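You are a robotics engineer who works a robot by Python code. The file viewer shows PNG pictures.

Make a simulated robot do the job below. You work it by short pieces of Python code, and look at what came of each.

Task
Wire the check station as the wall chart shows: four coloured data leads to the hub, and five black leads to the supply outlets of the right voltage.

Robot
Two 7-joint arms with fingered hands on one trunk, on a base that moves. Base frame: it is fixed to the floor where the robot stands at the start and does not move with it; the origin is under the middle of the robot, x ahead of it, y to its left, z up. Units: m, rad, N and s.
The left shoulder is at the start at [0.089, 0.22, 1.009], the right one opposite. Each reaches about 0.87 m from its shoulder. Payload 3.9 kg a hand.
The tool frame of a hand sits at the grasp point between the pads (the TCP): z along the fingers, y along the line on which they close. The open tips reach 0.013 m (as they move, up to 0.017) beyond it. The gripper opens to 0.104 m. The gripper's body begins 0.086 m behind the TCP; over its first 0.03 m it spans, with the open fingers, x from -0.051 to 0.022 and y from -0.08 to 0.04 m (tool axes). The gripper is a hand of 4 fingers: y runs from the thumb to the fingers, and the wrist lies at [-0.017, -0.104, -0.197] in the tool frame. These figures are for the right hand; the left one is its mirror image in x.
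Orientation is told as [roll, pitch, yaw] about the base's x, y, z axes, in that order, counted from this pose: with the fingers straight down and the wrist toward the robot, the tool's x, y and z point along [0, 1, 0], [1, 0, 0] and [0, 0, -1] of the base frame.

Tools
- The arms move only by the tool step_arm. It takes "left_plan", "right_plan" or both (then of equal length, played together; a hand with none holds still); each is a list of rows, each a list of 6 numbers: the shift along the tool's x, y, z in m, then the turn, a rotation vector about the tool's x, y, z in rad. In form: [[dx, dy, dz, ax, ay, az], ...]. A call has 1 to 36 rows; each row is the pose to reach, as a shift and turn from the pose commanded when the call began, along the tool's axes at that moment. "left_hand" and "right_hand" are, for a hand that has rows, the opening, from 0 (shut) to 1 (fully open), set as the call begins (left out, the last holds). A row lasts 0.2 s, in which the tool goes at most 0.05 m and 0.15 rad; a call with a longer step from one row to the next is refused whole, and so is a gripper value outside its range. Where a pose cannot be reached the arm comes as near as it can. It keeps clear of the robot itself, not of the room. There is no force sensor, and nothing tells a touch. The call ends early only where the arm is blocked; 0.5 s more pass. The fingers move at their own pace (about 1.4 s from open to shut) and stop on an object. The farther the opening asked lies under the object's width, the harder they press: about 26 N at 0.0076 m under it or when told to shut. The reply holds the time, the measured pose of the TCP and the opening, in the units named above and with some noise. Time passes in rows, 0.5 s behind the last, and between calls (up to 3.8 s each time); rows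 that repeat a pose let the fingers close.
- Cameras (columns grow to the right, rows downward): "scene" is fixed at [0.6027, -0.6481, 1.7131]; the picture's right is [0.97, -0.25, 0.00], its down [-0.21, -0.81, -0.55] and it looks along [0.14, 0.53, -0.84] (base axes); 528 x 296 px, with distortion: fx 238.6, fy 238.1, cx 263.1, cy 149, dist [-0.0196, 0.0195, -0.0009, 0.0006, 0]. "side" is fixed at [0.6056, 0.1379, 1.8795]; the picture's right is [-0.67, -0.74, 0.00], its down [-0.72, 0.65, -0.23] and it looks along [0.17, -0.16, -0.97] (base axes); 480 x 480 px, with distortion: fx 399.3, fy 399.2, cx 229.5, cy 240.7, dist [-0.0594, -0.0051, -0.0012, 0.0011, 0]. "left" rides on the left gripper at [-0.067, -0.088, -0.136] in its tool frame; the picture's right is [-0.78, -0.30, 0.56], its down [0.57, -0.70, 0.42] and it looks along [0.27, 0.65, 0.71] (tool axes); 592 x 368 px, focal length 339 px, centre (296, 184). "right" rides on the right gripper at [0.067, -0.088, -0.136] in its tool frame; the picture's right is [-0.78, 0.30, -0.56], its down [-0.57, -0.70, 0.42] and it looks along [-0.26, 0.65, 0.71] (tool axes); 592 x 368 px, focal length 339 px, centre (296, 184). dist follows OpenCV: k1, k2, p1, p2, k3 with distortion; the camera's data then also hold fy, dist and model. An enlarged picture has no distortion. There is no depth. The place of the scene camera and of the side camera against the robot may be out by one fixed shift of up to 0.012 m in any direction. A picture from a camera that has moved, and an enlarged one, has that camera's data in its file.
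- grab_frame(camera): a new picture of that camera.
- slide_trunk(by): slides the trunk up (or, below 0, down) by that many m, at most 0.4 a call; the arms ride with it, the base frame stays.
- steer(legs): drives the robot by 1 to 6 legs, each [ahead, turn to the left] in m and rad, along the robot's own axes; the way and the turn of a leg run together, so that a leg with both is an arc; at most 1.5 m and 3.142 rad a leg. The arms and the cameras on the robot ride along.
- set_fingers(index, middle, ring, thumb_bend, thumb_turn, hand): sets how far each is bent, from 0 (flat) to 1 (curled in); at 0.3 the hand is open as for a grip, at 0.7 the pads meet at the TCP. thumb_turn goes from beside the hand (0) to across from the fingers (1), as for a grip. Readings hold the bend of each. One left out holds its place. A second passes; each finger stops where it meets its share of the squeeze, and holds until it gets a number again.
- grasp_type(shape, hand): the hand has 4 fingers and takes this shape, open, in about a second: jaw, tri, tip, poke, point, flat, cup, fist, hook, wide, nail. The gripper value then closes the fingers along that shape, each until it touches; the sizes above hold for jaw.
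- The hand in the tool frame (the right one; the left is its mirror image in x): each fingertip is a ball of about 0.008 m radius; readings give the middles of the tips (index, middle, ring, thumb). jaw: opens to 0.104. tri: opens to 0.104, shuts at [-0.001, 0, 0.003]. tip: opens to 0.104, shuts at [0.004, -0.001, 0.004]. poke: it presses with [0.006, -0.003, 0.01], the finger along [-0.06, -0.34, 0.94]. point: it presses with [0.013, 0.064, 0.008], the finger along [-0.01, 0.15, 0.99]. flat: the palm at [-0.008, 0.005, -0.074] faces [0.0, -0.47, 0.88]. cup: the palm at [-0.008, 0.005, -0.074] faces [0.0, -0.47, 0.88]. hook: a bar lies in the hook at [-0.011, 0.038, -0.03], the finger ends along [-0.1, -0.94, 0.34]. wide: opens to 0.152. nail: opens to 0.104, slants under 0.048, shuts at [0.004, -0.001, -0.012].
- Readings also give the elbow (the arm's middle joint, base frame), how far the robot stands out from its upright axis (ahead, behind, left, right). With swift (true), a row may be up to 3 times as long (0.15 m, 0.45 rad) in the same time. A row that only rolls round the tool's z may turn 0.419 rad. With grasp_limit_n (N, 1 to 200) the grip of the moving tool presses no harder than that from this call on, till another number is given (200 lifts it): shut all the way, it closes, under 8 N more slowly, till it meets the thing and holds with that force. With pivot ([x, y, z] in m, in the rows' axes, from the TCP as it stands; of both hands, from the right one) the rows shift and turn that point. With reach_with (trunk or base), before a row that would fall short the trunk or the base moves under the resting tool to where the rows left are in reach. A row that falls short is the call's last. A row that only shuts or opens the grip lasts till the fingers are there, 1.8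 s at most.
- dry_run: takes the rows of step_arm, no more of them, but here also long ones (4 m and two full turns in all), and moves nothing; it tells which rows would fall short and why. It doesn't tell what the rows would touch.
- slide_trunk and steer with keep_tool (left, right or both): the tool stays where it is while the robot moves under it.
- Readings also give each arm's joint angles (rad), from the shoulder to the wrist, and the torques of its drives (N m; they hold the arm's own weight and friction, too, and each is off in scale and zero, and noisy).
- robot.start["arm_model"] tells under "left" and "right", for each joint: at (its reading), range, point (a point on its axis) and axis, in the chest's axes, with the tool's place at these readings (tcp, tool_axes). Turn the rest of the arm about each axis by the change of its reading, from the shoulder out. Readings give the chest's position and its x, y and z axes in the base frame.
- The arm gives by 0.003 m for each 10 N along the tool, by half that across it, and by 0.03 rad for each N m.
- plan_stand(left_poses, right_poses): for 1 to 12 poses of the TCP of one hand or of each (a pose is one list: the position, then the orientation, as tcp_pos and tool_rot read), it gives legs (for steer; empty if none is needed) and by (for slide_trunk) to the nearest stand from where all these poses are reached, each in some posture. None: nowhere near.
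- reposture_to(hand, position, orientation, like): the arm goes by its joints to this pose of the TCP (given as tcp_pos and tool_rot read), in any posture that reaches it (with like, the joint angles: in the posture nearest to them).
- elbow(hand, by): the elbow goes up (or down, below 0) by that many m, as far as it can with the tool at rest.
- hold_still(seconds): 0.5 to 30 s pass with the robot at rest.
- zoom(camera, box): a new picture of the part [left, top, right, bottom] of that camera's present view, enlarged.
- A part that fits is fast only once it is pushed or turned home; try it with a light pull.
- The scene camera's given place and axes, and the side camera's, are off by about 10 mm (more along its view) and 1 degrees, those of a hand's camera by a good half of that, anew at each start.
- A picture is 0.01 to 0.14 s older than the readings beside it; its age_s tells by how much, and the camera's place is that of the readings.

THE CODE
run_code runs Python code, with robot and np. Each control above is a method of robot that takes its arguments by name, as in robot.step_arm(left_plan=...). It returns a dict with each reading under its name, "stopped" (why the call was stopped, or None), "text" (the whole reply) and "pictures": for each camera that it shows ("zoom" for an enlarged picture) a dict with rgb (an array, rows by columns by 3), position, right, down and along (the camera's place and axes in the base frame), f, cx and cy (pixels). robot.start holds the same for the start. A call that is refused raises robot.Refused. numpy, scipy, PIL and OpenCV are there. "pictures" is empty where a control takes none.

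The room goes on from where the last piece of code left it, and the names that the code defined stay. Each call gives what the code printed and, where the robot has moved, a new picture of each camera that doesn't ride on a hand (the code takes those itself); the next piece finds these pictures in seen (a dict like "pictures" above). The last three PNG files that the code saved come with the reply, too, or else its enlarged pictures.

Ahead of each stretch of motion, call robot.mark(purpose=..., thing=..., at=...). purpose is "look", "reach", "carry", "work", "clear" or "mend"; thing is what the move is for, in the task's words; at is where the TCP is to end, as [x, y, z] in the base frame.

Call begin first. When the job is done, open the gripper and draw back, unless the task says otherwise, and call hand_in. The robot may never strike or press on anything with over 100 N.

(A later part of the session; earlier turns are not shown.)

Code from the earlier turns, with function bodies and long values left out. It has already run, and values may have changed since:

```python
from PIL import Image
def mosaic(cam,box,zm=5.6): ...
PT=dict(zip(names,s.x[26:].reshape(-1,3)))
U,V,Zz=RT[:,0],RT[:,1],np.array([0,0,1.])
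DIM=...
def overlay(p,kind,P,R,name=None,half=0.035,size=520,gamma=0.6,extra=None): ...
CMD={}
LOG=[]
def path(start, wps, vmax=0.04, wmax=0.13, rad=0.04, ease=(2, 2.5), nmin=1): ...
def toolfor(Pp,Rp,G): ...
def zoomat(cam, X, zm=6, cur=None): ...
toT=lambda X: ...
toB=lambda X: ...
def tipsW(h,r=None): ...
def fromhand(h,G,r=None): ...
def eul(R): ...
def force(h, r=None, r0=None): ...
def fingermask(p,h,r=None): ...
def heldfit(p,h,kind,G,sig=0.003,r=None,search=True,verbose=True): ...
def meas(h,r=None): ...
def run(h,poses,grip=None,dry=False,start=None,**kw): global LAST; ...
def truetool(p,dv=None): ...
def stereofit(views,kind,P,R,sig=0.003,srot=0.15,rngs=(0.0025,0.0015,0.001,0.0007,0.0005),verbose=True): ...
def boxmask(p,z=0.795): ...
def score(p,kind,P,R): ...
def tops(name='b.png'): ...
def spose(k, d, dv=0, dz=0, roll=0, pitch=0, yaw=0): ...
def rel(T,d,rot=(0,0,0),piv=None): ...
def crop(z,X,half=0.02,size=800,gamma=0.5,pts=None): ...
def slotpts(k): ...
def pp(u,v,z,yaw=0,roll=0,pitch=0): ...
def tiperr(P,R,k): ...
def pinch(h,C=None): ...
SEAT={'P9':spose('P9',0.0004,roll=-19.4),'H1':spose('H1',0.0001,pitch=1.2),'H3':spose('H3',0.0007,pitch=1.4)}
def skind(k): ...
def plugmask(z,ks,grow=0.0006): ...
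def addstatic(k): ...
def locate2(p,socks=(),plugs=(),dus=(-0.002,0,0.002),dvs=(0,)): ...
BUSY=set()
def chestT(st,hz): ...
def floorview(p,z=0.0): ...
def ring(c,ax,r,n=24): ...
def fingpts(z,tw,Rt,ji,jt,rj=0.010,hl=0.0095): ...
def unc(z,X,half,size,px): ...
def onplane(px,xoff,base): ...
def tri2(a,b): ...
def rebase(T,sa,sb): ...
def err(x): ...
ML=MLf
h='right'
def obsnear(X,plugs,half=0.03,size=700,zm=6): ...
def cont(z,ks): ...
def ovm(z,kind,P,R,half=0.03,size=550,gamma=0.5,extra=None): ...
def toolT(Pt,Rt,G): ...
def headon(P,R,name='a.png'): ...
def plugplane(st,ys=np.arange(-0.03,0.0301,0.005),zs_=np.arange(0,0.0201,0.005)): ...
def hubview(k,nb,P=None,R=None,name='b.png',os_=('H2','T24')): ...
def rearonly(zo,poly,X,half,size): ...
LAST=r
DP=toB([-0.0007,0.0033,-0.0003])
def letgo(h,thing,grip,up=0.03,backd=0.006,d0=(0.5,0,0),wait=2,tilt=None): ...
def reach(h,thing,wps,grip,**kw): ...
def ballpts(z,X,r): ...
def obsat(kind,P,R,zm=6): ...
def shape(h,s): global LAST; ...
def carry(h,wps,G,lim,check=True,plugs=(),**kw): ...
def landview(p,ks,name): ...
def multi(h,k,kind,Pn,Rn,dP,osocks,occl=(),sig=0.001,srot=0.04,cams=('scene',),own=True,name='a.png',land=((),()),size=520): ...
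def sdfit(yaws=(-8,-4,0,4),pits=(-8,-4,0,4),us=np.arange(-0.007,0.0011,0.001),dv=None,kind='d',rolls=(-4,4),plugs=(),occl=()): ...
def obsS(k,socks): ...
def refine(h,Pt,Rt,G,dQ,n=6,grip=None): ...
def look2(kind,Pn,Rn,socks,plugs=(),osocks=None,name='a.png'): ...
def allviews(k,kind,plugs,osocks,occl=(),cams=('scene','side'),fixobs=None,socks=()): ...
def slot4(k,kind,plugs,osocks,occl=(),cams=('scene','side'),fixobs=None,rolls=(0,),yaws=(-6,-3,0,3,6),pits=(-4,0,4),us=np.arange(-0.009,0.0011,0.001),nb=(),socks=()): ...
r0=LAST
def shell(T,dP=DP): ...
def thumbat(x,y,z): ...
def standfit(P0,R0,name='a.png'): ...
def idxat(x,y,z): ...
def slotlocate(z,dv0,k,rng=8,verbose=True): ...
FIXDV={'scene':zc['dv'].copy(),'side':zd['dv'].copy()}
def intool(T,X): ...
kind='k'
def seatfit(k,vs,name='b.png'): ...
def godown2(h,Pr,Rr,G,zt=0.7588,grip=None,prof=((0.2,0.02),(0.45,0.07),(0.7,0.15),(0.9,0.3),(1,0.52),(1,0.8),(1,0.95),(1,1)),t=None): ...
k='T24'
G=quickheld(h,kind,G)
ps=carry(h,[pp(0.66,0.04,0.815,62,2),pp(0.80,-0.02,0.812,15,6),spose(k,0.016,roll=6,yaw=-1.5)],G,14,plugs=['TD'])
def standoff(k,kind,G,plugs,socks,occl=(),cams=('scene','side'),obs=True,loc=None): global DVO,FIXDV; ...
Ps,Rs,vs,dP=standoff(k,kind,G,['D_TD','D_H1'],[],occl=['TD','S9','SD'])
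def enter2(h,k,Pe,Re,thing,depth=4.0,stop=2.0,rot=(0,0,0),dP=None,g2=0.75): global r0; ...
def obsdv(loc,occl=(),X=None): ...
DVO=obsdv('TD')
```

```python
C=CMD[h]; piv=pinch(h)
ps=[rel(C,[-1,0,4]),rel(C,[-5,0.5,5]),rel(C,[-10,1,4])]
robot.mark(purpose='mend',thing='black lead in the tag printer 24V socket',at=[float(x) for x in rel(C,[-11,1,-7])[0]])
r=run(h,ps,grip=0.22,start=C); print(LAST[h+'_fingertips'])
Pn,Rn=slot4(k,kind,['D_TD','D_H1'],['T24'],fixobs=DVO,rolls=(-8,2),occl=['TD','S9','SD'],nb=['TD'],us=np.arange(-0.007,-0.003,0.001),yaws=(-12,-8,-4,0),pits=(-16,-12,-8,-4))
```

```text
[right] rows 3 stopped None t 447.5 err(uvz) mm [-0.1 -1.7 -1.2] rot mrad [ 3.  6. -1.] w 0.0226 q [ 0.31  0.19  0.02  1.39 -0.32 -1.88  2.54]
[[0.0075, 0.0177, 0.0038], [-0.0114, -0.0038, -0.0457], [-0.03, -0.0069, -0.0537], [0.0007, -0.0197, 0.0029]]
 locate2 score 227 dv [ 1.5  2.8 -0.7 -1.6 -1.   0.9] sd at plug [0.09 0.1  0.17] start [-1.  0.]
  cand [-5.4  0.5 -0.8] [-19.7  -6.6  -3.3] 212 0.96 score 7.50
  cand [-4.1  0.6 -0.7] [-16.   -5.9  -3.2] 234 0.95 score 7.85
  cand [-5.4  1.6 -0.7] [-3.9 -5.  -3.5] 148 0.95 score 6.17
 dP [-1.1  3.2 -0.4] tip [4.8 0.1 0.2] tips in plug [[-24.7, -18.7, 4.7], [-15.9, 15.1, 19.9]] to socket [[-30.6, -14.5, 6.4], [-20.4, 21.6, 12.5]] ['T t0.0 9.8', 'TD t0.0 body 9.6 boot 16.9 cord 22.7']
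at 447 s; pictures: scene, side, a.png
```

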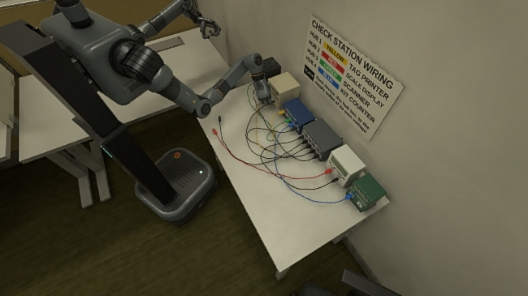

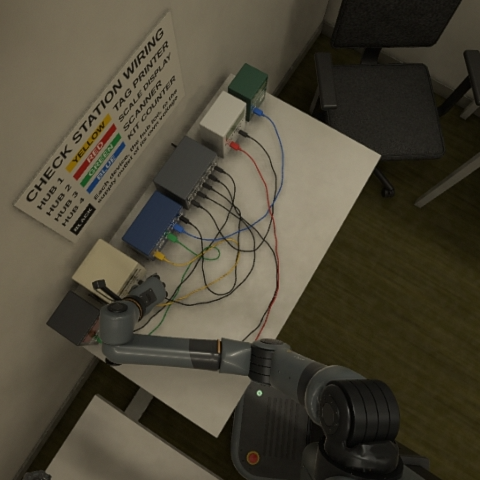

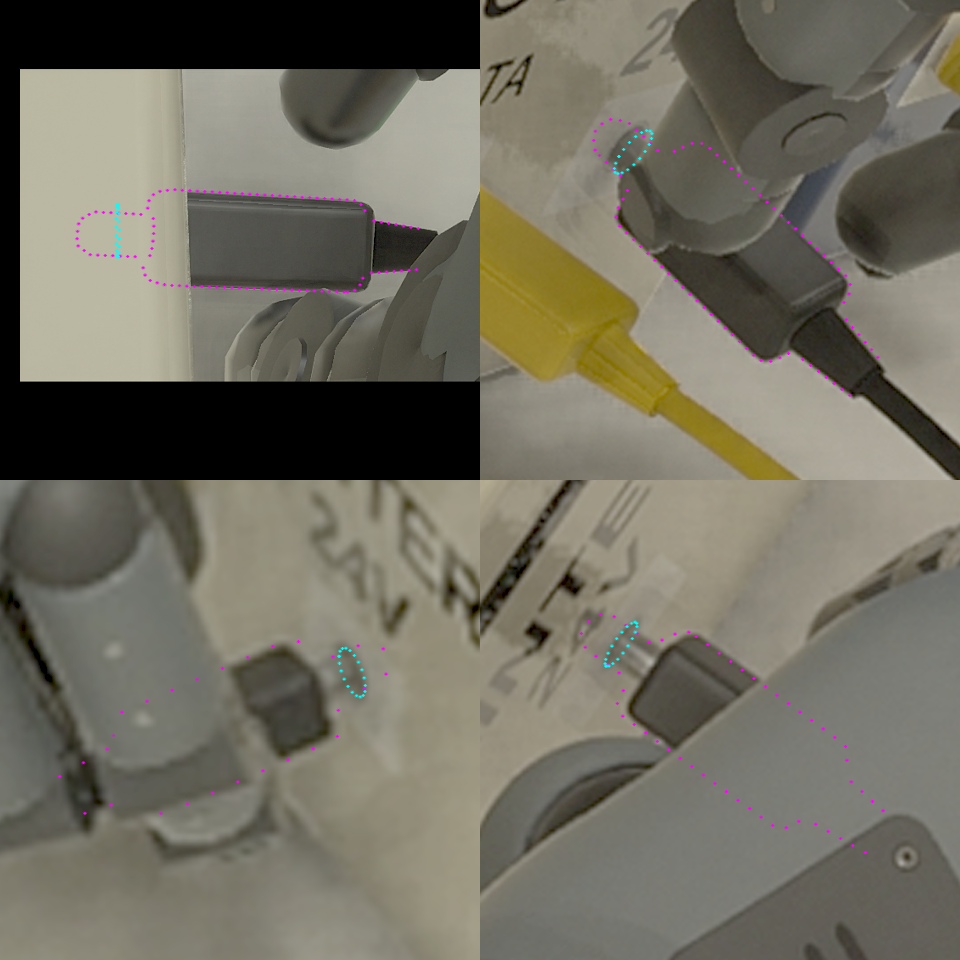

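```python
Pn=PT[k]+toB([-0.0054,0.0005,-0.0008]); Rn=pp(0,0,0,-3.3,-19.7,-6.6)[1]; dQ=toB([-0.0011,0.0032,-0.0004])
G=tipframe(h,'k',al=22,yaw=22,back=0.0225,r=0.0055)
Rg=pp(0,0,0,-3,-4,-2)[1]; Pg=Pn-0.0225*Rn[:,0]+0.0225*Rg[:,0]
T=toolfor(Pg-dQ,Rg,G); t=np.array(LAST[h+'_fingertips'])[[0,3]]
print(np.round((T[0]+dQ+t@T[1].T-Pn)@pp(0,0,0,-3.3,0,-6.6)[1]*1e3,1),room(h,T,dQ,plugs=['TD']))
C=CMD[h]; M=meas(h)
r=run(h,path(M,[T],vmax=0.005,wmax=0.06,nmin=5,ease=(1.5,2)),start=M)
print(np.round((tipsW(h)[[0,3]]+dQ-Pn)@pp(0,0,0,-3.3,0,-6.6)[1]*1e3,1).tolist())
dQ=look2(kind,Pn,Rn,[],plugs=['D_TD','D_H1'])
```

```text
[[-25.4 -17.8  -0.3]
 [-18.7  19.6   0.3]] ['T t0.0 12.3', 'TD t0.7 body 1.6 boot 7.4 cord 12.4']
[right] rows 5 stopped None t 448.9 err(uvz) mm [-0.9  0.5 -1.1] rot mrad [-1.  1. -3.] w 0.0226 q [ 0.29  0.21 -0.09  1.32 -0.39 -1.85  2.61]
[[-26.5, -17.4, -1.3], [-19.7, 20.0, -0.7]]
 locate2 score 273 dv [ 1.   2.3 -1.4 -4.7 -1.5  0.2] sd at plug [0.11 0.1  0.16] start [0. 1.]
dP [-0.5  3.5 -0.4] tips in plug [[-25.9, -15.6, -7.0], [-19.1, 19.5, 6.1]]
at 449 s; pictures: scene, side, a.png
```

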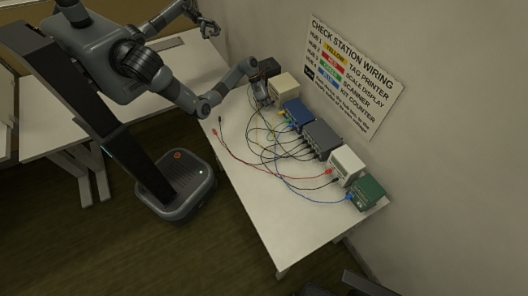

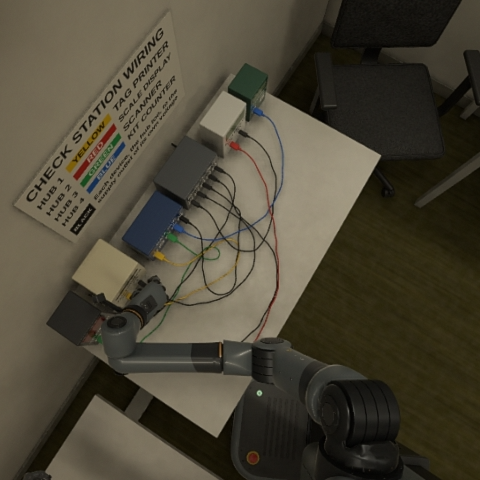

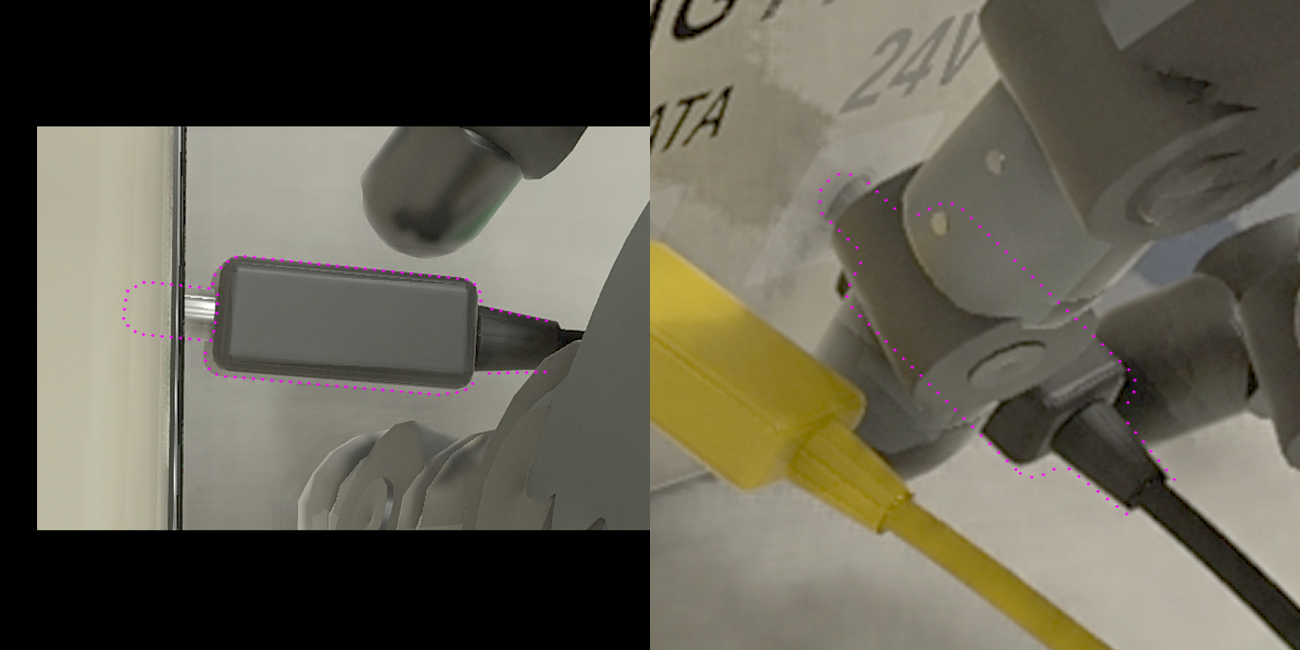

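```python
C=CMD[h]; r0=LAST; r=run(h,[C],grip=0,start=C,grasp_limit_n=22); print(LAST[h+'_fingertips'])
robot.mark(purpose='work',thing='black lead into the tag printer 24V socket',at=[float(x) for x in rel(C,[6,0,3])[0]])
piv=pinch(h); r=run(h,[rel(C,[1.5,0,1.6]),rel(C,[4,0,3.2]),rel(C,[6,0,3.6])],start=C); print(force(h,r,r0))
Pn,Rn=slot4(k,kind,['D_TD','D_H1'],['T24'],fixobs=DVO,rolls=(-20,-10,0),occl=['TD','S9','SD'],nb=['TD'],us=np.arange(-0.006,-0.001,0.001),yaws=(-4,0,4),pits=(-5,-1,3))
```

```text
[right] rows 1 stopped None t 450.2 err(uvz) mm [-0.5  0.3 -1.2] rot mrad [-1.  1. -3.] w 0.0127 q [ 0.29  0.21 -0.09  1.32 -0.39 -1.85  2.6 ]
[[0.008, 0.0116, 0.0029], [-0.0108, -0.0034, -0.0483], [-0.0302, -0.0072, -0.0568], [-0.0008, -0.0107, 0.002]]
[right] rows 3 stopped None t 451.3 err(uvz) mm [-4.1 -0.3 -0.9] rot mrad [-1.  8. -8.] w 0.0113 q [ 0.31  0.22 -0.09  1.31 -0.39 -1.85  2.6 ]
[6.  4.1 1.2]
 locate2 score 284 dv [ 0.7  2.7 -0.3 -2.9 -0.3 -0.1] sd at plug [0.11 0.09 0.16] start [0. 0.]
  cand [-5.9 -0.3 -0.5] [-9.9 -0.7  1.7] 185 0.97 score 6.75
  cand [-5.9 -0.3 -0.5] [-9.8 -1.6  2.1] 178 0.94 score 6.81
  cand [-5.9 -0.3 -0.5] [-10.1  -0.7   1.6] 190 0.97 score 6.77
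 dP [-0.6  3.  -1.3] tip [ 3.1  0.  -0.2] tips in plug [[-21.3, -9.8, -1.2], [-22.7, 12.2, 0.9]] to socket [[-26.9, -11.0, -0.6], [-28.9, 11.0, -2.4]] ['T t0.0 18.4', 'TD t0.9 body 10.6 boot 15.6 cord 17.7']
at 451 s; pictures: scene, side, a.png
```

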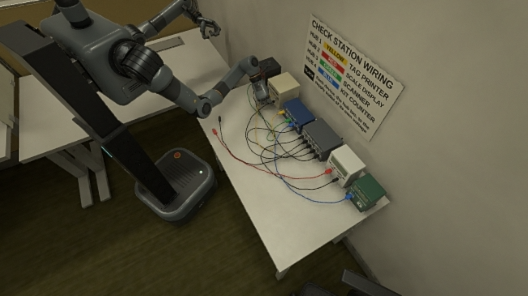

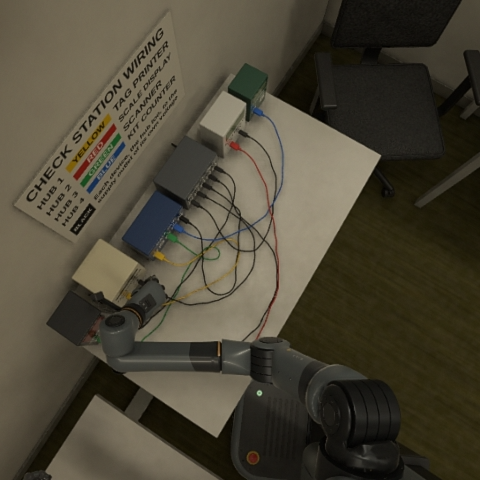

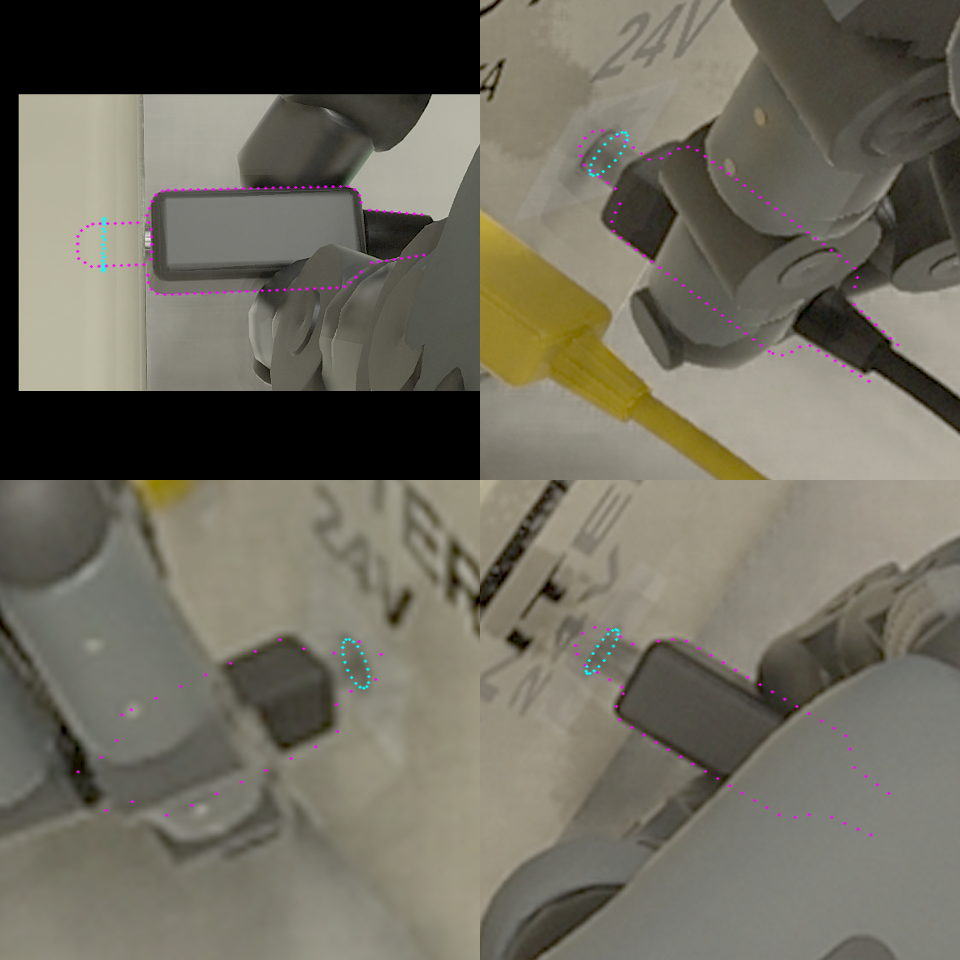

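```python
r=press2(h,du=14,dv0=1.8,dv=1.8,dz0=0,dz=-0.4,yaw=-5,lim=24,fs=(0.06,0.28,0.54,0.79,1))
DVO=obsdv('TD')
Pn,Rn=slot4(k,kind,['D_TD','D_H1'],['T24'],fixobs=DVO,rolls=(-10,-2),occl=['TD','S9','SD'],nb=['TD'],us=np.arange(-0.006,0.0011,0.001),yaws=(-4,0,4),pits=(-4,0,4))
```

```text
[right] rows 5 stopped None t 452.6 err(uvz) mm [-8.9 -1.2 -0.7] rot mrad [ -5.   7. -11.] w 0.0113 q [ 0.39  0.2  -0.06  1.19 -0.38 -1.87  2.67]
 F [19.4  7.8  1.7] tips [[ 0.8872 -0.0417  0.7901]
 [ 0.8857 -0.0189  0.7896]] [0.0082, 0.0122, 0.0034] [-0.0039, -0.0069, 0.0003]
 obs by plug TD 3.32 (np.float64(4.0), np.float64(0.5))
 locate2 score 179 dv [ 1.1  2.7 -1.2 -0.5  0.2 -2.7] sd at plug [0.09 0.13 0.17] start [0. 0.]
  cand [0.1 0.1 0.3] [-3.1  0.7 -3.1] 116 0.97 score 4.51
  cand [0.1 0.1 0.3] [-3.3  0.7 -3.1] 110 0.97 score 4.53
  cand [0.1 0.  0.3] [-5.   0.7 -3.2] 116 0.95 score 4.62
 dP [-0.7  3.2 -0.4] tip [ 9.1 -0.5  0.2] tips in plug [[-18.3, -9.7, -1.7], [-21.1, 12.9, -0.2]] to socket [[-18.7, -8.7, -0.3], [-20.2, 14.0, -0.8]] ['T t0.0 9.6', 'TD t0.8 body 8.4 boot 14.8 cord 19.9']
at 453 s; pictures: scene, side, a.png
```

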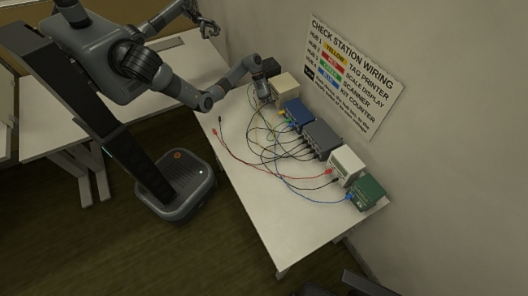

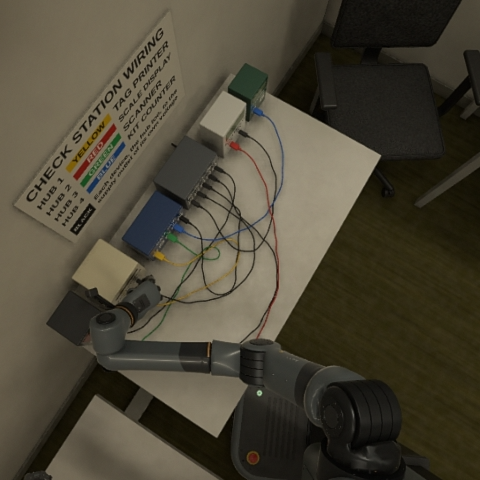

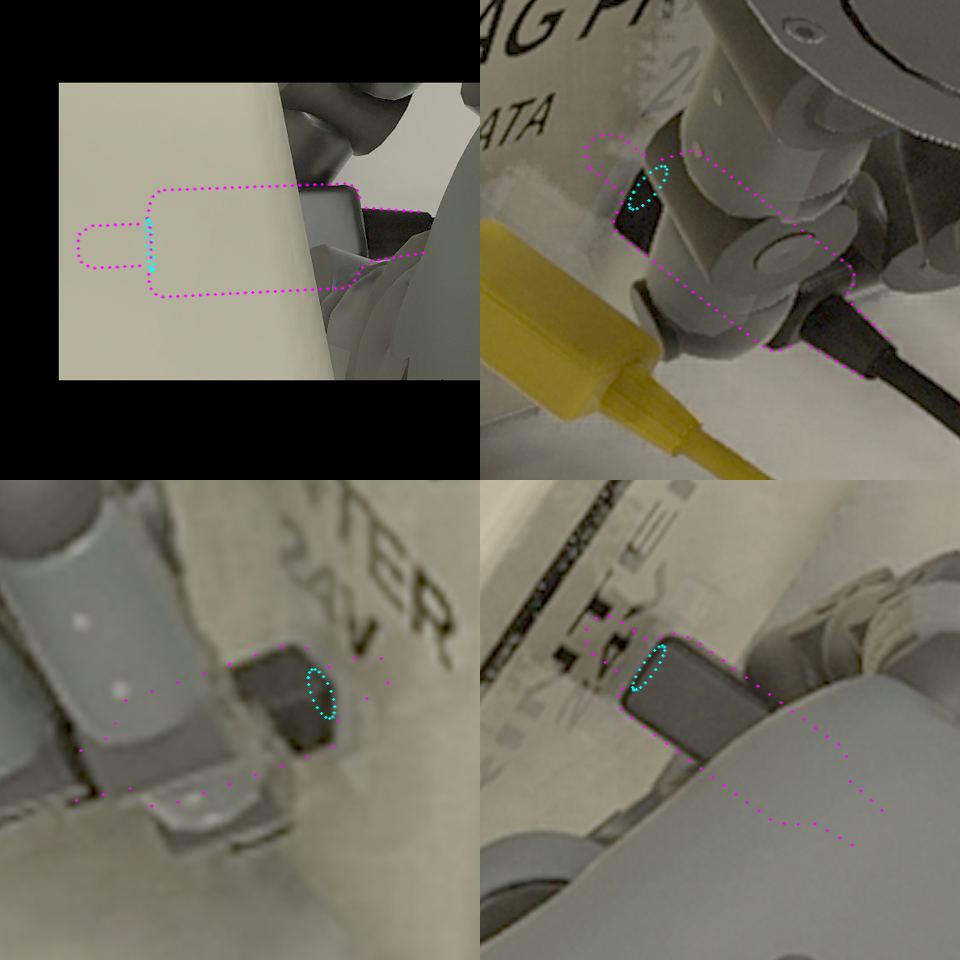

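```python
r=pull2(h,back=10.5,dv=-3.2,dz=0,yaw=4)
SEAT[k]=(Pn,Rn)
TO=[[0.0075,0.015,0.0038],[0,0,0],[0,0,0],[0.0007,-0.0165,0.0029]]
print(room(h,CMD[h],DP,tips=TO,plugs=['TD']))
for r_ in LOG:
    if r_.get('tool') is None: continue
    w=r_['right_width']; P=toT(meas('right',r_)[0])
    if P[0]>0.85 and abs(P[2]-0.79)<0.02: print(round(r_['clock']),r_['right_shape'],np.round(P,3),round(w,4),np.round(np.linalg.norm(np.array(r_['right_fingertips'][0])-np.array(r_['right_fingertips'][3]))*1e3,1),end=' | ')
```

```text
[right] rows 3 stopped None t 453.6 err(uvz) mm [-2.8  1.7 -0.3] rot mrad [-3. -2. -2.] w 0.0105 q [ 0.33  0.21 -0.08  1.28 -0.39 -1.85  2.61]
 F [1.2 4.2 2.7] [[ 0.8837 -0.0409  0.7908]
 [ 0.8821 -0.0193  0.79  ]]
['T t0.0 3.4', 'TD t0.6 body 5.4 boot 14.1 cord 21.1']
41 tip [ 0.852 -0.179  0.784] 0.0981 119.1 | 43 tip [ 0.871 -0.18   0.782] 0.0981 119.1 | 44 tip [ 0.878 -0.178  0.784] 0.0981 119.1 | 45 tip [ 0.881 -0.177  0.783] 0.0981 119.1 | 50 tip [ 0.87  -0.18   0.781] 0.0253 42.7 | 51 tip [ 0.873 -0.177  0.783] 0.0253 42.7 | 52 tip [ 0.879 -0.178  0.784] 0.0253 42.7 | 53 tip [ 0.882 -0.177  0.783] 0.0253 42.7 | 54 tip [ 0.888 -0.177  0.784] 0.0253 42.7 | 55 tip [ 0.889 -0.179  0.782] 0.0253 42.7 | 56 tip [ 0.886 -0.179  0.782] 0.0253 42.7 | 57 tip [ 0.886 -0.179  0.785] 0.0253 42.7 | 72 tip [ 0.87  -0.116  0.781] 0.0253 42.7 | 72 tip [ 0.874 -0.116  0.783] 0.0253 42.7 | 74 tip [ 0.884 -0.117  0.782] 0.0253 42.7 | 75 tip [ 0.887 -0.117  0.781] 0.0253 42.7 | 76 tip [ 0.886 -0.119  0.783] 0.0253 42.7 | 78 tip [ 0.862 -0.117  0.777] 0.0253 42.7 | 80 tip [ 0.86  -0.116  0.776] 0.0253 42.7 | 81 tip [ 0.879 -0.122  0.772] 0.0253 42.7 | 83 tip [ 0.859 -0.119  0.775] 0.0253 42.7 | 91 tip [ 0.877 -0.118  0.778] 0.0253 42.7 | 92 tip [ 0.878 -0.117  0.778] 0.0253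 42.7 | 93 tip [ 0.887 -0.117  0.778] 0.0253 42.7 | 95 tip [ 0.884 -0.117  0.779] 0.0253 42.7 | 96 tip [ 0.859 -0.118  0.81 ] 0.0253 42.7 | 108 tip [ 0.868 -0.423  0.778] 0.0253 42.7 | 110 tip [ 0.873 -0.426  0.782] 0.0253 42.7 | 111 tip [ 0.885 -0.426  0.779] 0.0253 42.7 | 112 tip [ 0.88  -0.427  0.782] 0.0253 42.7 | 126 tip [ 0.868 -0.393  0.783] 0.0253 42.7 | 127 tip [ 0.874 -0.393  0.78 ] 0.0253 42.7 | 128 tip [ 0.883 -0.394  0.778] 0.0253 42.7 | 130 tip [ 0.887 -0.396  0.78 ] 0.0253 42.7 | 131 tip [ 0.885 -0.396  0.78 ] 0.0253 42.7 | 144 tip [ 0.867 -0.365  0.782] 0.0253 42.7 | 145 tip [ 0.873 -0.365  0.781] 0.0253 42.7 | 146 tip [ 0.883 -0.364  0.782] 0.0253 42.7 | 147 tip [ 0.883 -0.365  0.781] 0.0253 42.7 | 160 tip [ 0.869 -0.33   0.78 ] 0.0253 42.7 | 162 tip [ 0.875 -0.332  0.781] 0.0253 42.7 | 163 tip [ 0.887 -0.332  0.781] 0.0253 42.7 | 164 tip [ 0.883 -0.333  0.784] 0.0253 42.7 | 178 tip [ 0.866 -0.51   0.781] 0.0253 42.7 | 179 tip [ 0.871 -0.511  0.782] 0.0253 42.7 | 181 tip [ 0.882 -0.511  0.782] 0.0253 42.7 | 182 tip [ 0.881 -0.511  0.783] 0.0253 42.7 | 196 tip [ 0.868 -0.558  0.779] 0.0253 42.7 | 198 tip [ 0.872 -0.557  0.783] 0.0253 42.7 | 199 tip [ 0.884 -0.558  0.78 ] 0.0253 42.7 | 200 tip [ 0.883 -0.558  0.78 ] 0.0253 42.7 | 212 tip [ 0.869 -0.645  0.781] 0.0253 42.7 | 214 tip [ 0.875 -0.644  0.782] 0.0253 42.7 | 215 tip [ 0.886 -0.646  0.782] 0.0253 42.7 | 216 tip [ 0.889 -0.65   0.78 ] 0.0253 42.7 | 218 tip [ 0.888 -0.647  0.78 ] 0.0253 42.7 | 221 tip [ 0.874 -0.647  0.78 ] 0.0253 42.7 | 221 tip [ 0.878 -0.649  0.777] 0.0253 42.7 | 223 tip [ 0.877 -0.646  0.776] 0.0253 42.7 | 224 tip [ 0.885 -0.647  0.776] 0.0253 42.7 | 225 tip [ 0.882 -0.647  0.777] 0.0253 42.7 | 254 tip [ 0.867 -0.299  0.795] 0.0063 23.7 | 255 tip [ 0.872 -0.303  0.797] 0.0071 23.9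 | 257 tip [ 0.882 -0.302  0.799] 0.0041 22.3 | 258 tip [ 0.884 -0.298  0.797] 0.0043 21.5 | 258 tip [ 0.886 -0.299  0.797] 0.0042 21.8 | 260 tip [ 0.883 -0.299  0.796] 0.004 20.1 | 272 tip [ 0.859 -0.216  0.798] 0.0 11.7 | 291 nail [ 0.86  -0.217  0.787] 0.0101 27.3 | 292 nail [ 0.873 -0.217  0.786] 0.0101 27.3 | 294 nail [ 0.879 -0.214  0.782] 0.009 27.0 | 295 nail [ 0.88  -0.215  0.784] 0.0092 24.9 | 295 nail [ 0.881 -0.215  0.781] 0.0092 25.9 | 304 nail [ 0.876 -0.215  0.781] 0.0303 46.2 | 314 tip [ 0.873 -0.212  0.792] 0.0243 40.9 | 316 tip [ 0.875 -0.215  0.791] 0.0085 26.6 | 317 tip [ 0.882 -0.214  0.792] 0.0083 26.9 | 318 tip [ 0.883 -0.212  0.792] 0.0084 25.2 | 319 tip [ 0.881 -0.211  0.792] 0.0083 27.2 | 323 tip [ 0.859 -0.16   0.802] 0.0246 41.7 | 328 tip [ 0.863 -0.181  0.793] 0.0142 27.4 | 330 tip [ 0.873 -0.18   0.793] 0.0142 26.8 | 331 tip [ 0.884 -0.179  0.794] 0.0119 26.5 | 332 tip [ 0.879 -0.178  0.795] 0.0113 27.1 | 344 tip [ 0.861 -0.246  0.792] 0.0086 25.0 | 345 tip [ 0.866 -0.245  0.794] 0.0088 23.8 | 347 tip [ 0.874 -0.246  0.797] 0.0087 23.9 | 348 tip [ 0.883 -0.245  0.797] 0.0071 22.6 | 349 tip [ 0.88  -0.244  0.795] 0.0072 22.3 | 371 nail [0.864 0.15  0.785] 0.01 27.7 | 373 nail [0.875 0.151 0.784] 0.0099 27.7 | 374 nail [0.883 0.154 0.779] 0.0079 28.5 | 376 nail [0.885 0.151 0.783] 0.007 28.0 | 377 nail [0.888 0.151 0.784] 0.0067 27.6 | 377 nail [0.889 0.151 0.782] 0.0066 27.8 | 383 tip [0.874 0.151 0.789] 0.0262 37.7 | 384 tip [0.875 0.149 0.789] 0.0108 26.7 | 386 tip [0.882 0.151 0.79 ] 0.0099 24.2 | 387 tip [0.885 0.155 0.79 ] 0.0098 25.1 | 387 tip [0.884 0.153 0.79 ] 0.0097 25.1 | 400 tip [0.863 0.104 0.798] 0.0031 24.2 | 402 tip [0.873 0.105 0.799] 0.0033 24.1 | 403 tip [0.881 0.104 0.797] 0.0019 22.5 | 404 tip [0.888 0.107 0.797] 0.002 23.5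 | 405 tip [0.886 0.106 0.795] 0.002 23.0 | 423 nail [0.863 0.016 0.782] 0.0106 29.6 | 425 nail [0.871 0.013 0.782] 0.0106 29.6 | 426 nail [0.875 0.017 0.781] 0.0102 28.6 | 427 nail [0.882 0.016 0.781] 0.0093 27.8 | 428 nail [0.885 0.015 0.783] 0.0086 28.4 | 429 nail [0.883 0.016 0.781] 0.0086 28.1 | 443 tip [ 0.863 -0.033  0.795] 0.0088 22.7 | 444 tip [ 0.869 -0.03   0.796] 0.0088 22.7 | 445 tip [ 0.873 -0.029  0.796] 0.0085 21.9 | 446 tip [ 0.881 -0.032  0.799] 0.0057 11.8 | 448 tip [ 0.876 -0.029  0.801] 0.0226 38.0 | 449 tip [ 0.873 -0.029  0.787] 0.0226 38.0 | 450 tip [ 0.874 -0.029  0.787] 0.0127 24.0 | 451 tip [ 0.876 -0.03   0.791] 0.0113 22.2 | 453 tip [ 0.885 -0.027  0.791] 0.0113 22.8 | 454 tip [ 0.881 -0.027  0.791] 0.0105 21.7 |
at 454 s; pictures: scene, side
```

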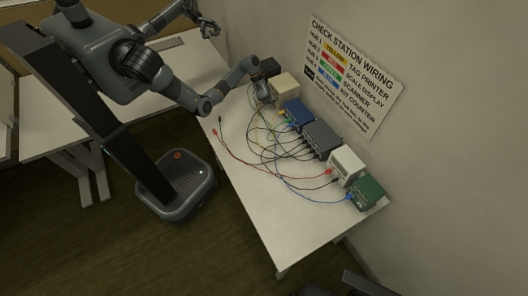

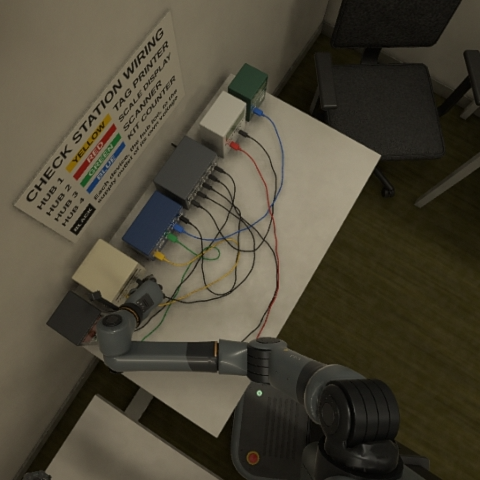

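```python
C=CMD[h]; r=run(h,[rel(C,[-1.4,-0.5,0]),rel(C,[-2.8,-1.0,0])],start=C); print(force(h,r,r0),toT(tipsW(h)[[0,3]]))
DVO=obsdv('TD')
Pn,Rn=slot4(k,kind,['D_TD','D_H1'],['T24'],fixobs=DVO,rolls=(-8,-2),occl=['TD','S9','SD'],nb=['TD'],us=np.arange(-0.003,0.0011,0.001),yaws=(-4,0,4),pits=(-4,0,4))
```

```text
[right] rows 2 stopped None t 454.3 err(uvz) mm [ 0.3  1.3 -0.1] rot mrad [-4. -4.  1.] w 0.0102 q [ 0.32  0.21 -0.08  1.29 -0.39 -1.85  2.61]
[-4.   2.4  2.3] [[ 0.8841 -0.0423  0.7911]
 [ 0.8851 -0.0198  0.7916]]
 obs by plug TD 3.72 (np.float64(-6.0), np.float64(-0.5))
 locate2 score 268 dv [ 0.4  3.  -1.3 -3.2 -0.1 -0.7] sd at plug [0.09 0.1  0.16] start [0. 1.]
  cand [-0.   0.3  0.1] [-3.3  1.4 -3.4] 110 0.98 score 4.73
  cand [-0.   0.3  0.3] [-3.8  1.  -3.4] 116 0.94 score 4.70
  cand [-0.   0.2  0.3] [-2.5  1.  -3.5] 123 0.93 score 4.65
 dP [-0.1  3.7 -0.8] tip [ 9.  -0.3 -0.1] tips in plug [[-20.8, -10.3, -0.9], [-21.0, 12.2, 1.0]] to socket [[-21.3, -8.8, 0.3], [-20.3, 13.7, 0.9]] ['T t0.0 9.7', 'TD t0.8 body 9.7 boot 15.8 cord 20.6']
at 454 s; pictures: scene, side, a.png
```

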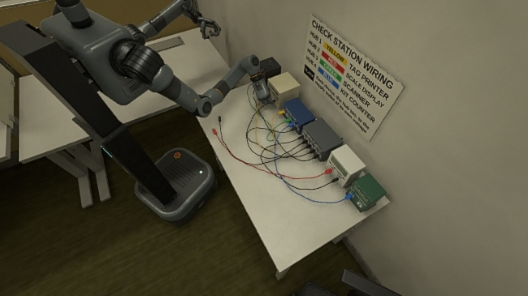

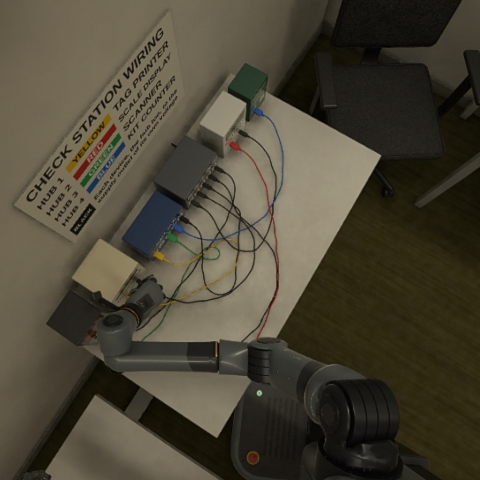

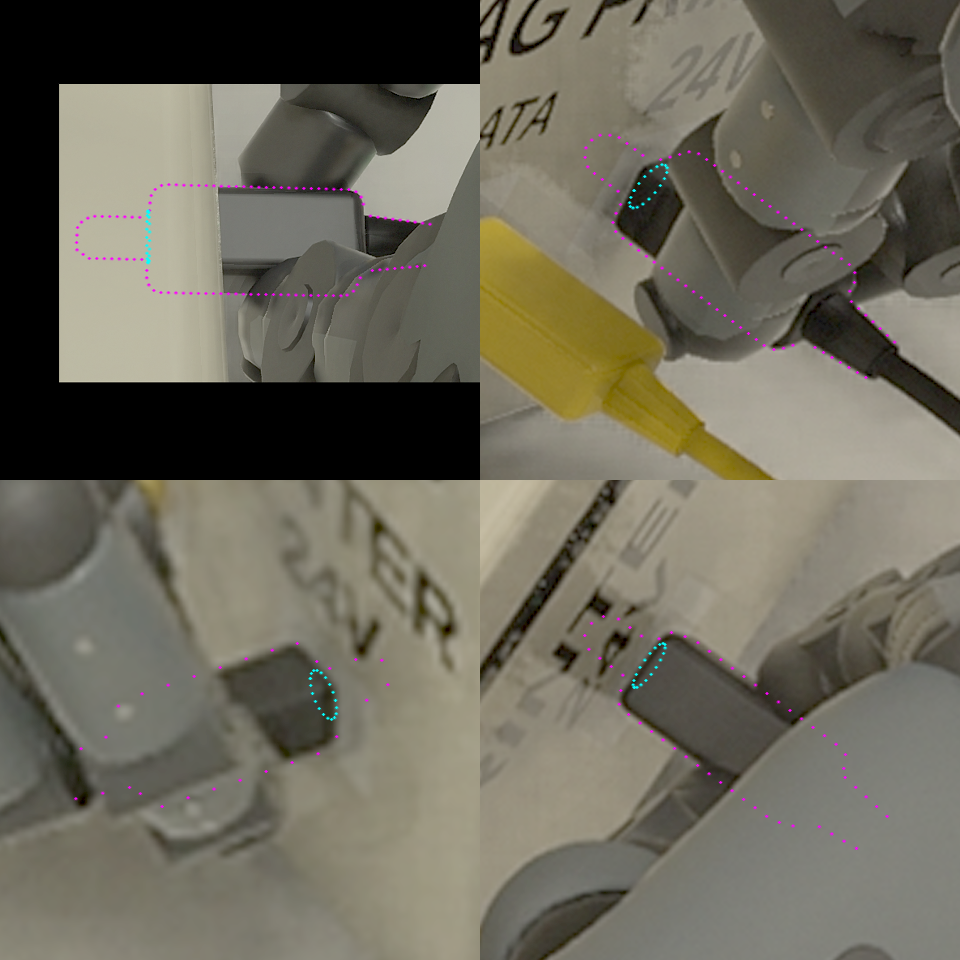

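```python
SEAT[k]=(Pn,Rn)
letgo(h,'black lead of the tag printer',0.175,up=0.036,backd=0.010,d0=(1,0,0))
addstatic(k); BUSY.discard(k)
def gapview(ks,cam,zm=6,half=0.022,size=360,gamma=0.5):
    out=[]
    for k_ in ks:
        X=PT[k_]-0.008*U; z=zoomat(cam,X,zm=zm)
        if cam=='left': z['dv']=ML['dv'].copy()
        out.append(crop(z,X,half,size,gamma=gamma))
    return np.hstack(out)
ks=['SD','S9','TD','T24']
Image.fromarray(np.vstack([gapview(ks,c) for c in('side','left','scene')])).save('a.png')
seatcheck(['S9','SD'],['S9','SD'],name='b.png')
```

```text
[right] rows 5 stopped None t 456.4 err(uvz) mm [-1.3  3.7  1.6] rot mrad [-2. -2. -1.] w 0.0180 q [ 0.26  0.19 -0.08  1.46 -0.44 -1.96  2.56]
S9:  cand [-0.9  0.  -0.2] [ 6.7 -3.6 -0.2] 172 0.99 score 4.43
SD:  cand [-0.6  0.1  0. ] [-0.4 -0.8 -1.8] 175 0.94 score 4.62
at 456 s; pictures: scene, side, a.png, b.png
```

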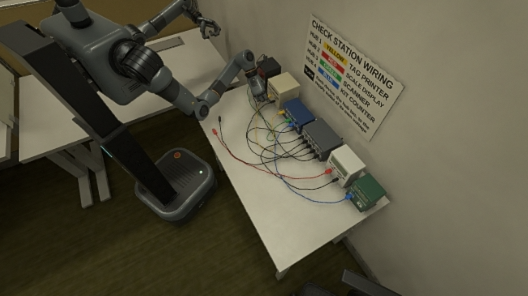

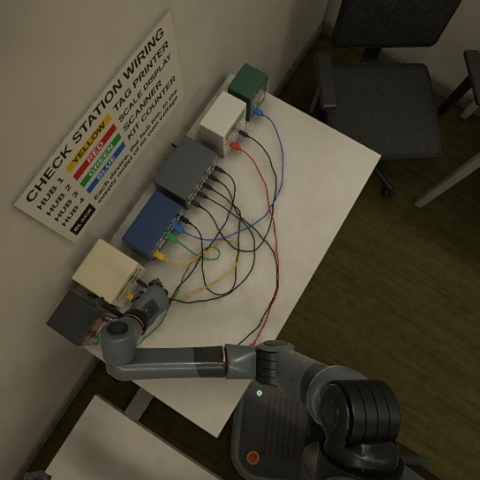

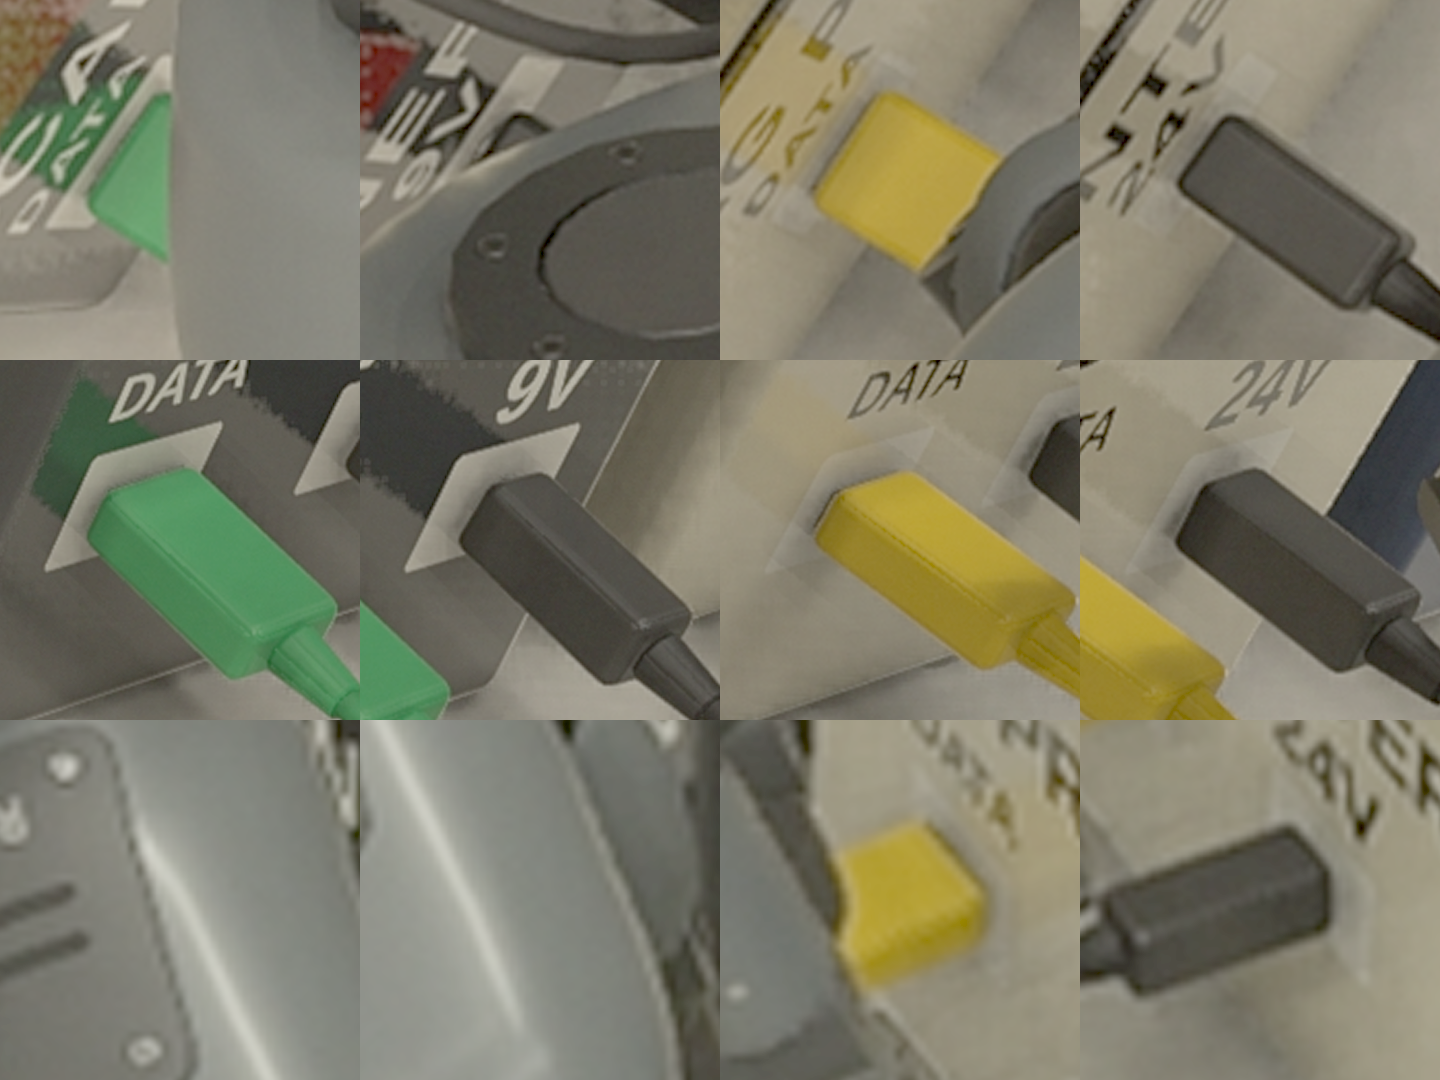

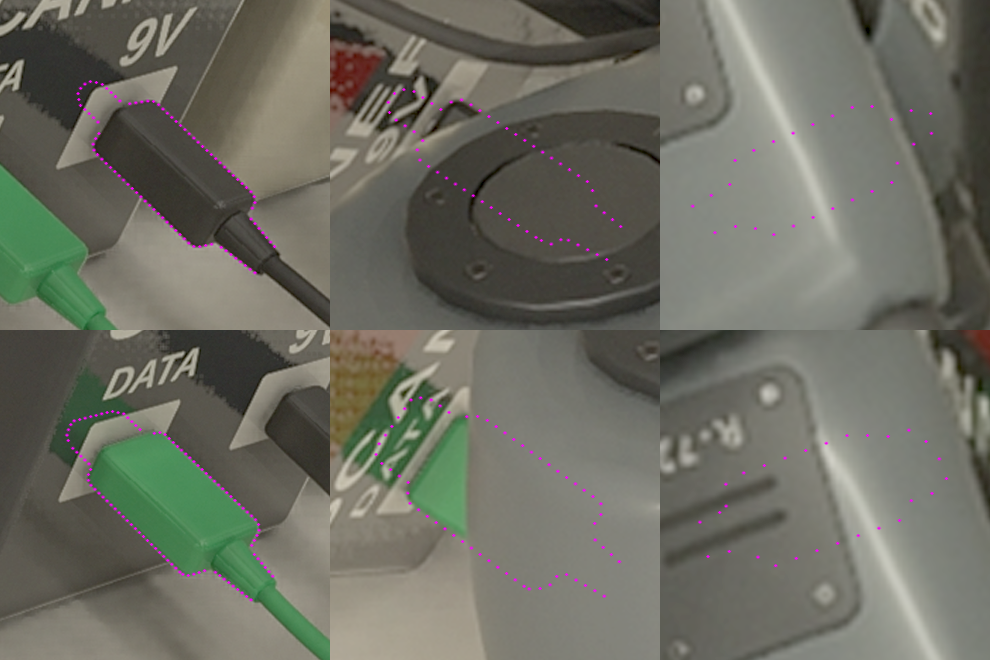

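```python
def bootpose(k,kind,back=0.0365,yaw=22,al=22,roll=0,dz=0):
    G=tipframe(h,kind,al=al,yaw=yaw,back=back,r=DIM[kind][2]/2); Pn,Rn=SEAT[k]; Rg=pp(0,0,0,0,roll,0)[1]
    Pg=Pn-back*Rn[:,0]+back*Rg[:,0]+Zz*dz; return toolfor(Pg-DQ,Rg,G)
DQ=toB([-0.0005,0.0033,-0.0007])
k='TD'; kind='d'; T=bootpose(k,kind,back=0.038)
TO=[[0.0075,0.0135,0.0038],[0,0,0],[0,0,0],[0.0007,-0.015,0.0029]]
print(room(h,T,DQ,tips=TO,plugs=['TD','T24','S9']),np.round((T[0]+DQ+np.array(TO)[[0,3]]@T[1].T-SEAT[k][0])@SEAT[k][1]*1e3,1))
n=-T[1][:,2]
robot.mark(purpose='reach',thing='yellow plug in the tag printer',at=[float(x) for x in T[0]])
ps=path(CMD[h],[(T[0]+Zz*0.028-U*0.003,T[1]),(T[0]+Zz*0.012-U*0.001,T[1]),T],vmax=0.022,wmax=0.1,rad=0.03,ease=(1.5,3))
r=run(h,ps,grip=0.15,start=CMD[h])
dQ=look2(kind,*SEAT[k],[],plugs=['K_T24','D_H1']); print(LAST[h+'_fingertips'])
```

```text
['TD i0.0 body 6.8 boot 4.5 cord 5.3', 'TD t0.0 body 1.4 boot 3.8 cord 5.7', 'T24 i0.8 body 18.3 boot 14.2 cord 11.5'] [[-39.6 -13.8  -1. ]
 [-35.6  15.1   1.1]]
[right] rows 6 stopped None t 458.1 err(uvz) mm [0.5 0.4 1.5] rot mrad [-4.  0. -4.] w 0.0163 q [ 0.31  0.16 -0.11  1.36 -0.37 -1.88  2.57]
 locate2 score 280 dv [ 0.5  3.2 -1.1 -4.7  0.5 -2.3] sd at plug [0.2  0.41 0.75] start [0. 2.]
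dP [-0.8  4.1 -0.8] tips in plug [[-39.2, -12.8, 0.5], [-35.3, 19.2, 2.3]]
[[0.0079, 0.0136, 0.0038], [-0.0107, -0.0036, -0.045], [-0.0297, -0.0069, -0.054], [-0.0003, -0.0177, 0.0029]]
at 458 s; pictures: scene, side, a.png
```

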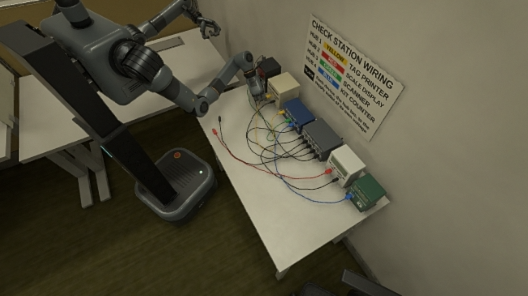

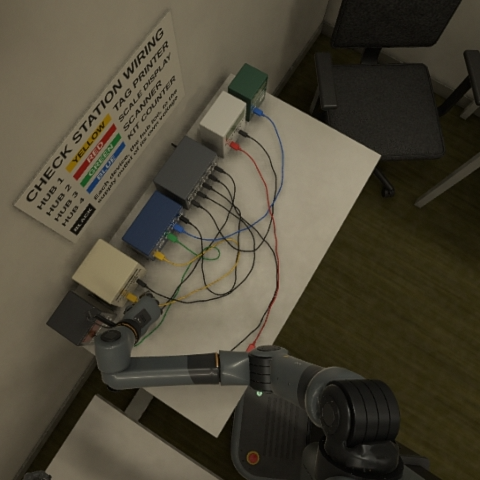

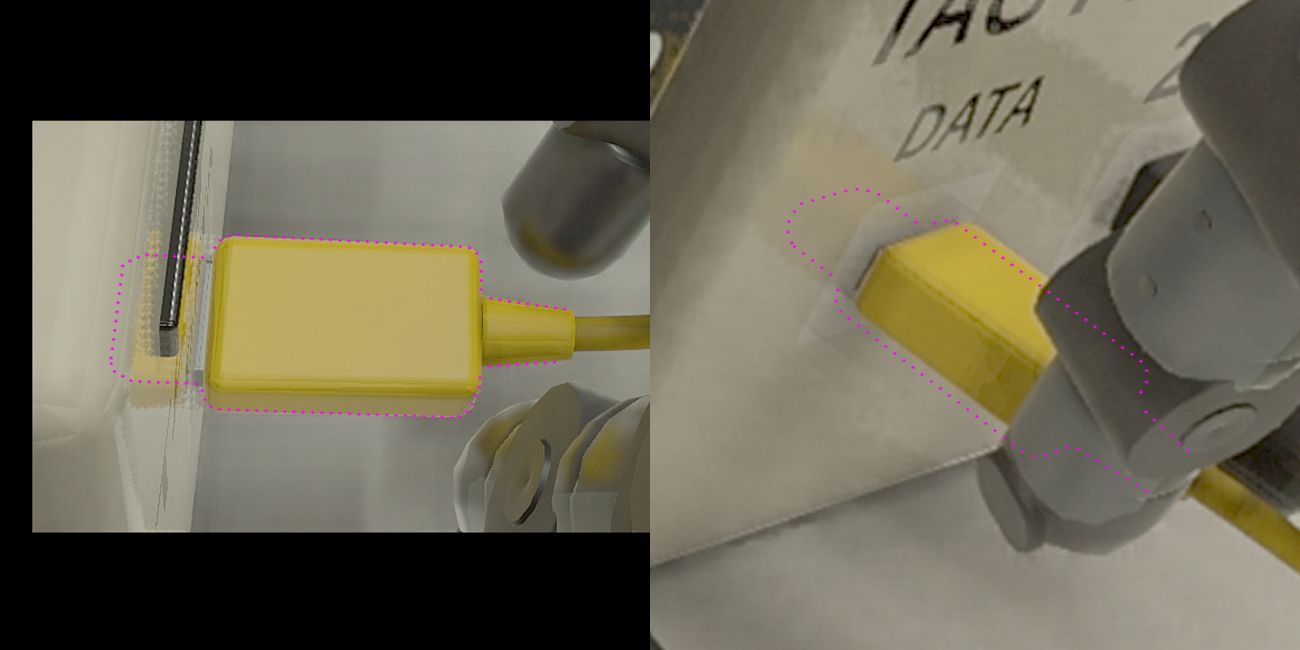

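```python
C=CMD[h]; robot.mark(purpose='work',thing='yellow plug: press it home',at=[float(x) for x in rel(C,[4,-2,-1.3])[0]])
r=run(h,[rel(C,[1.0,-1.4,-0.9]),rel(C,[1.5,-2.2,-1.4])],start=C)
C=CMD[h]; r0=LAST; r=run(h,[C],grip=0,start=C,grasp_limit_n=12); print(LAST[h+'_fingertips'],force(h,r,r0))
DVO=ML['dv'].copy(); dQ=look2(kind,*SEAT[k],[],plugs=['K_T24','D_H1'])
```

```text
[right] rows 2 stopped None t 458.7 err(uvz) mm [-1.7  1.5  0.2] rot mrad [-3.  2. -5.] w 0.0163 q [ 0.31  0.16 -0.11  1.36 -0.37 -1.88  2.57]
[right] rows 1 stopped None t 459.8 err(uvz) mm [-1.9  1.6  0.2] rot mrad [-4.  2. -5.] w 0.0006 q [ 0.31  0.16 -0.11  1.36 -0.37 -1.88  2.57]
[[0.0072, 0.0085, 0.0034], [-0.0105, -0.0028, -0.046], [-0.0299, -0.0065, -0.0547], [-0.0013, -0.0076, 0.003]] [1.  0.6 0.7]
 locate2 score 281 dv [-0.8  1.8 -1.9 -3.5 -0.7 -2.1] sd at plug [0.19 0.41 0.74] start [2. 0.]
dP [1.1 3.1 0.3] tips in plug [[-37.1, -9.9, -0.2], [-38.7, 8.2, -0.8]]
at 460 s; pictures: scene, side, a.png
```

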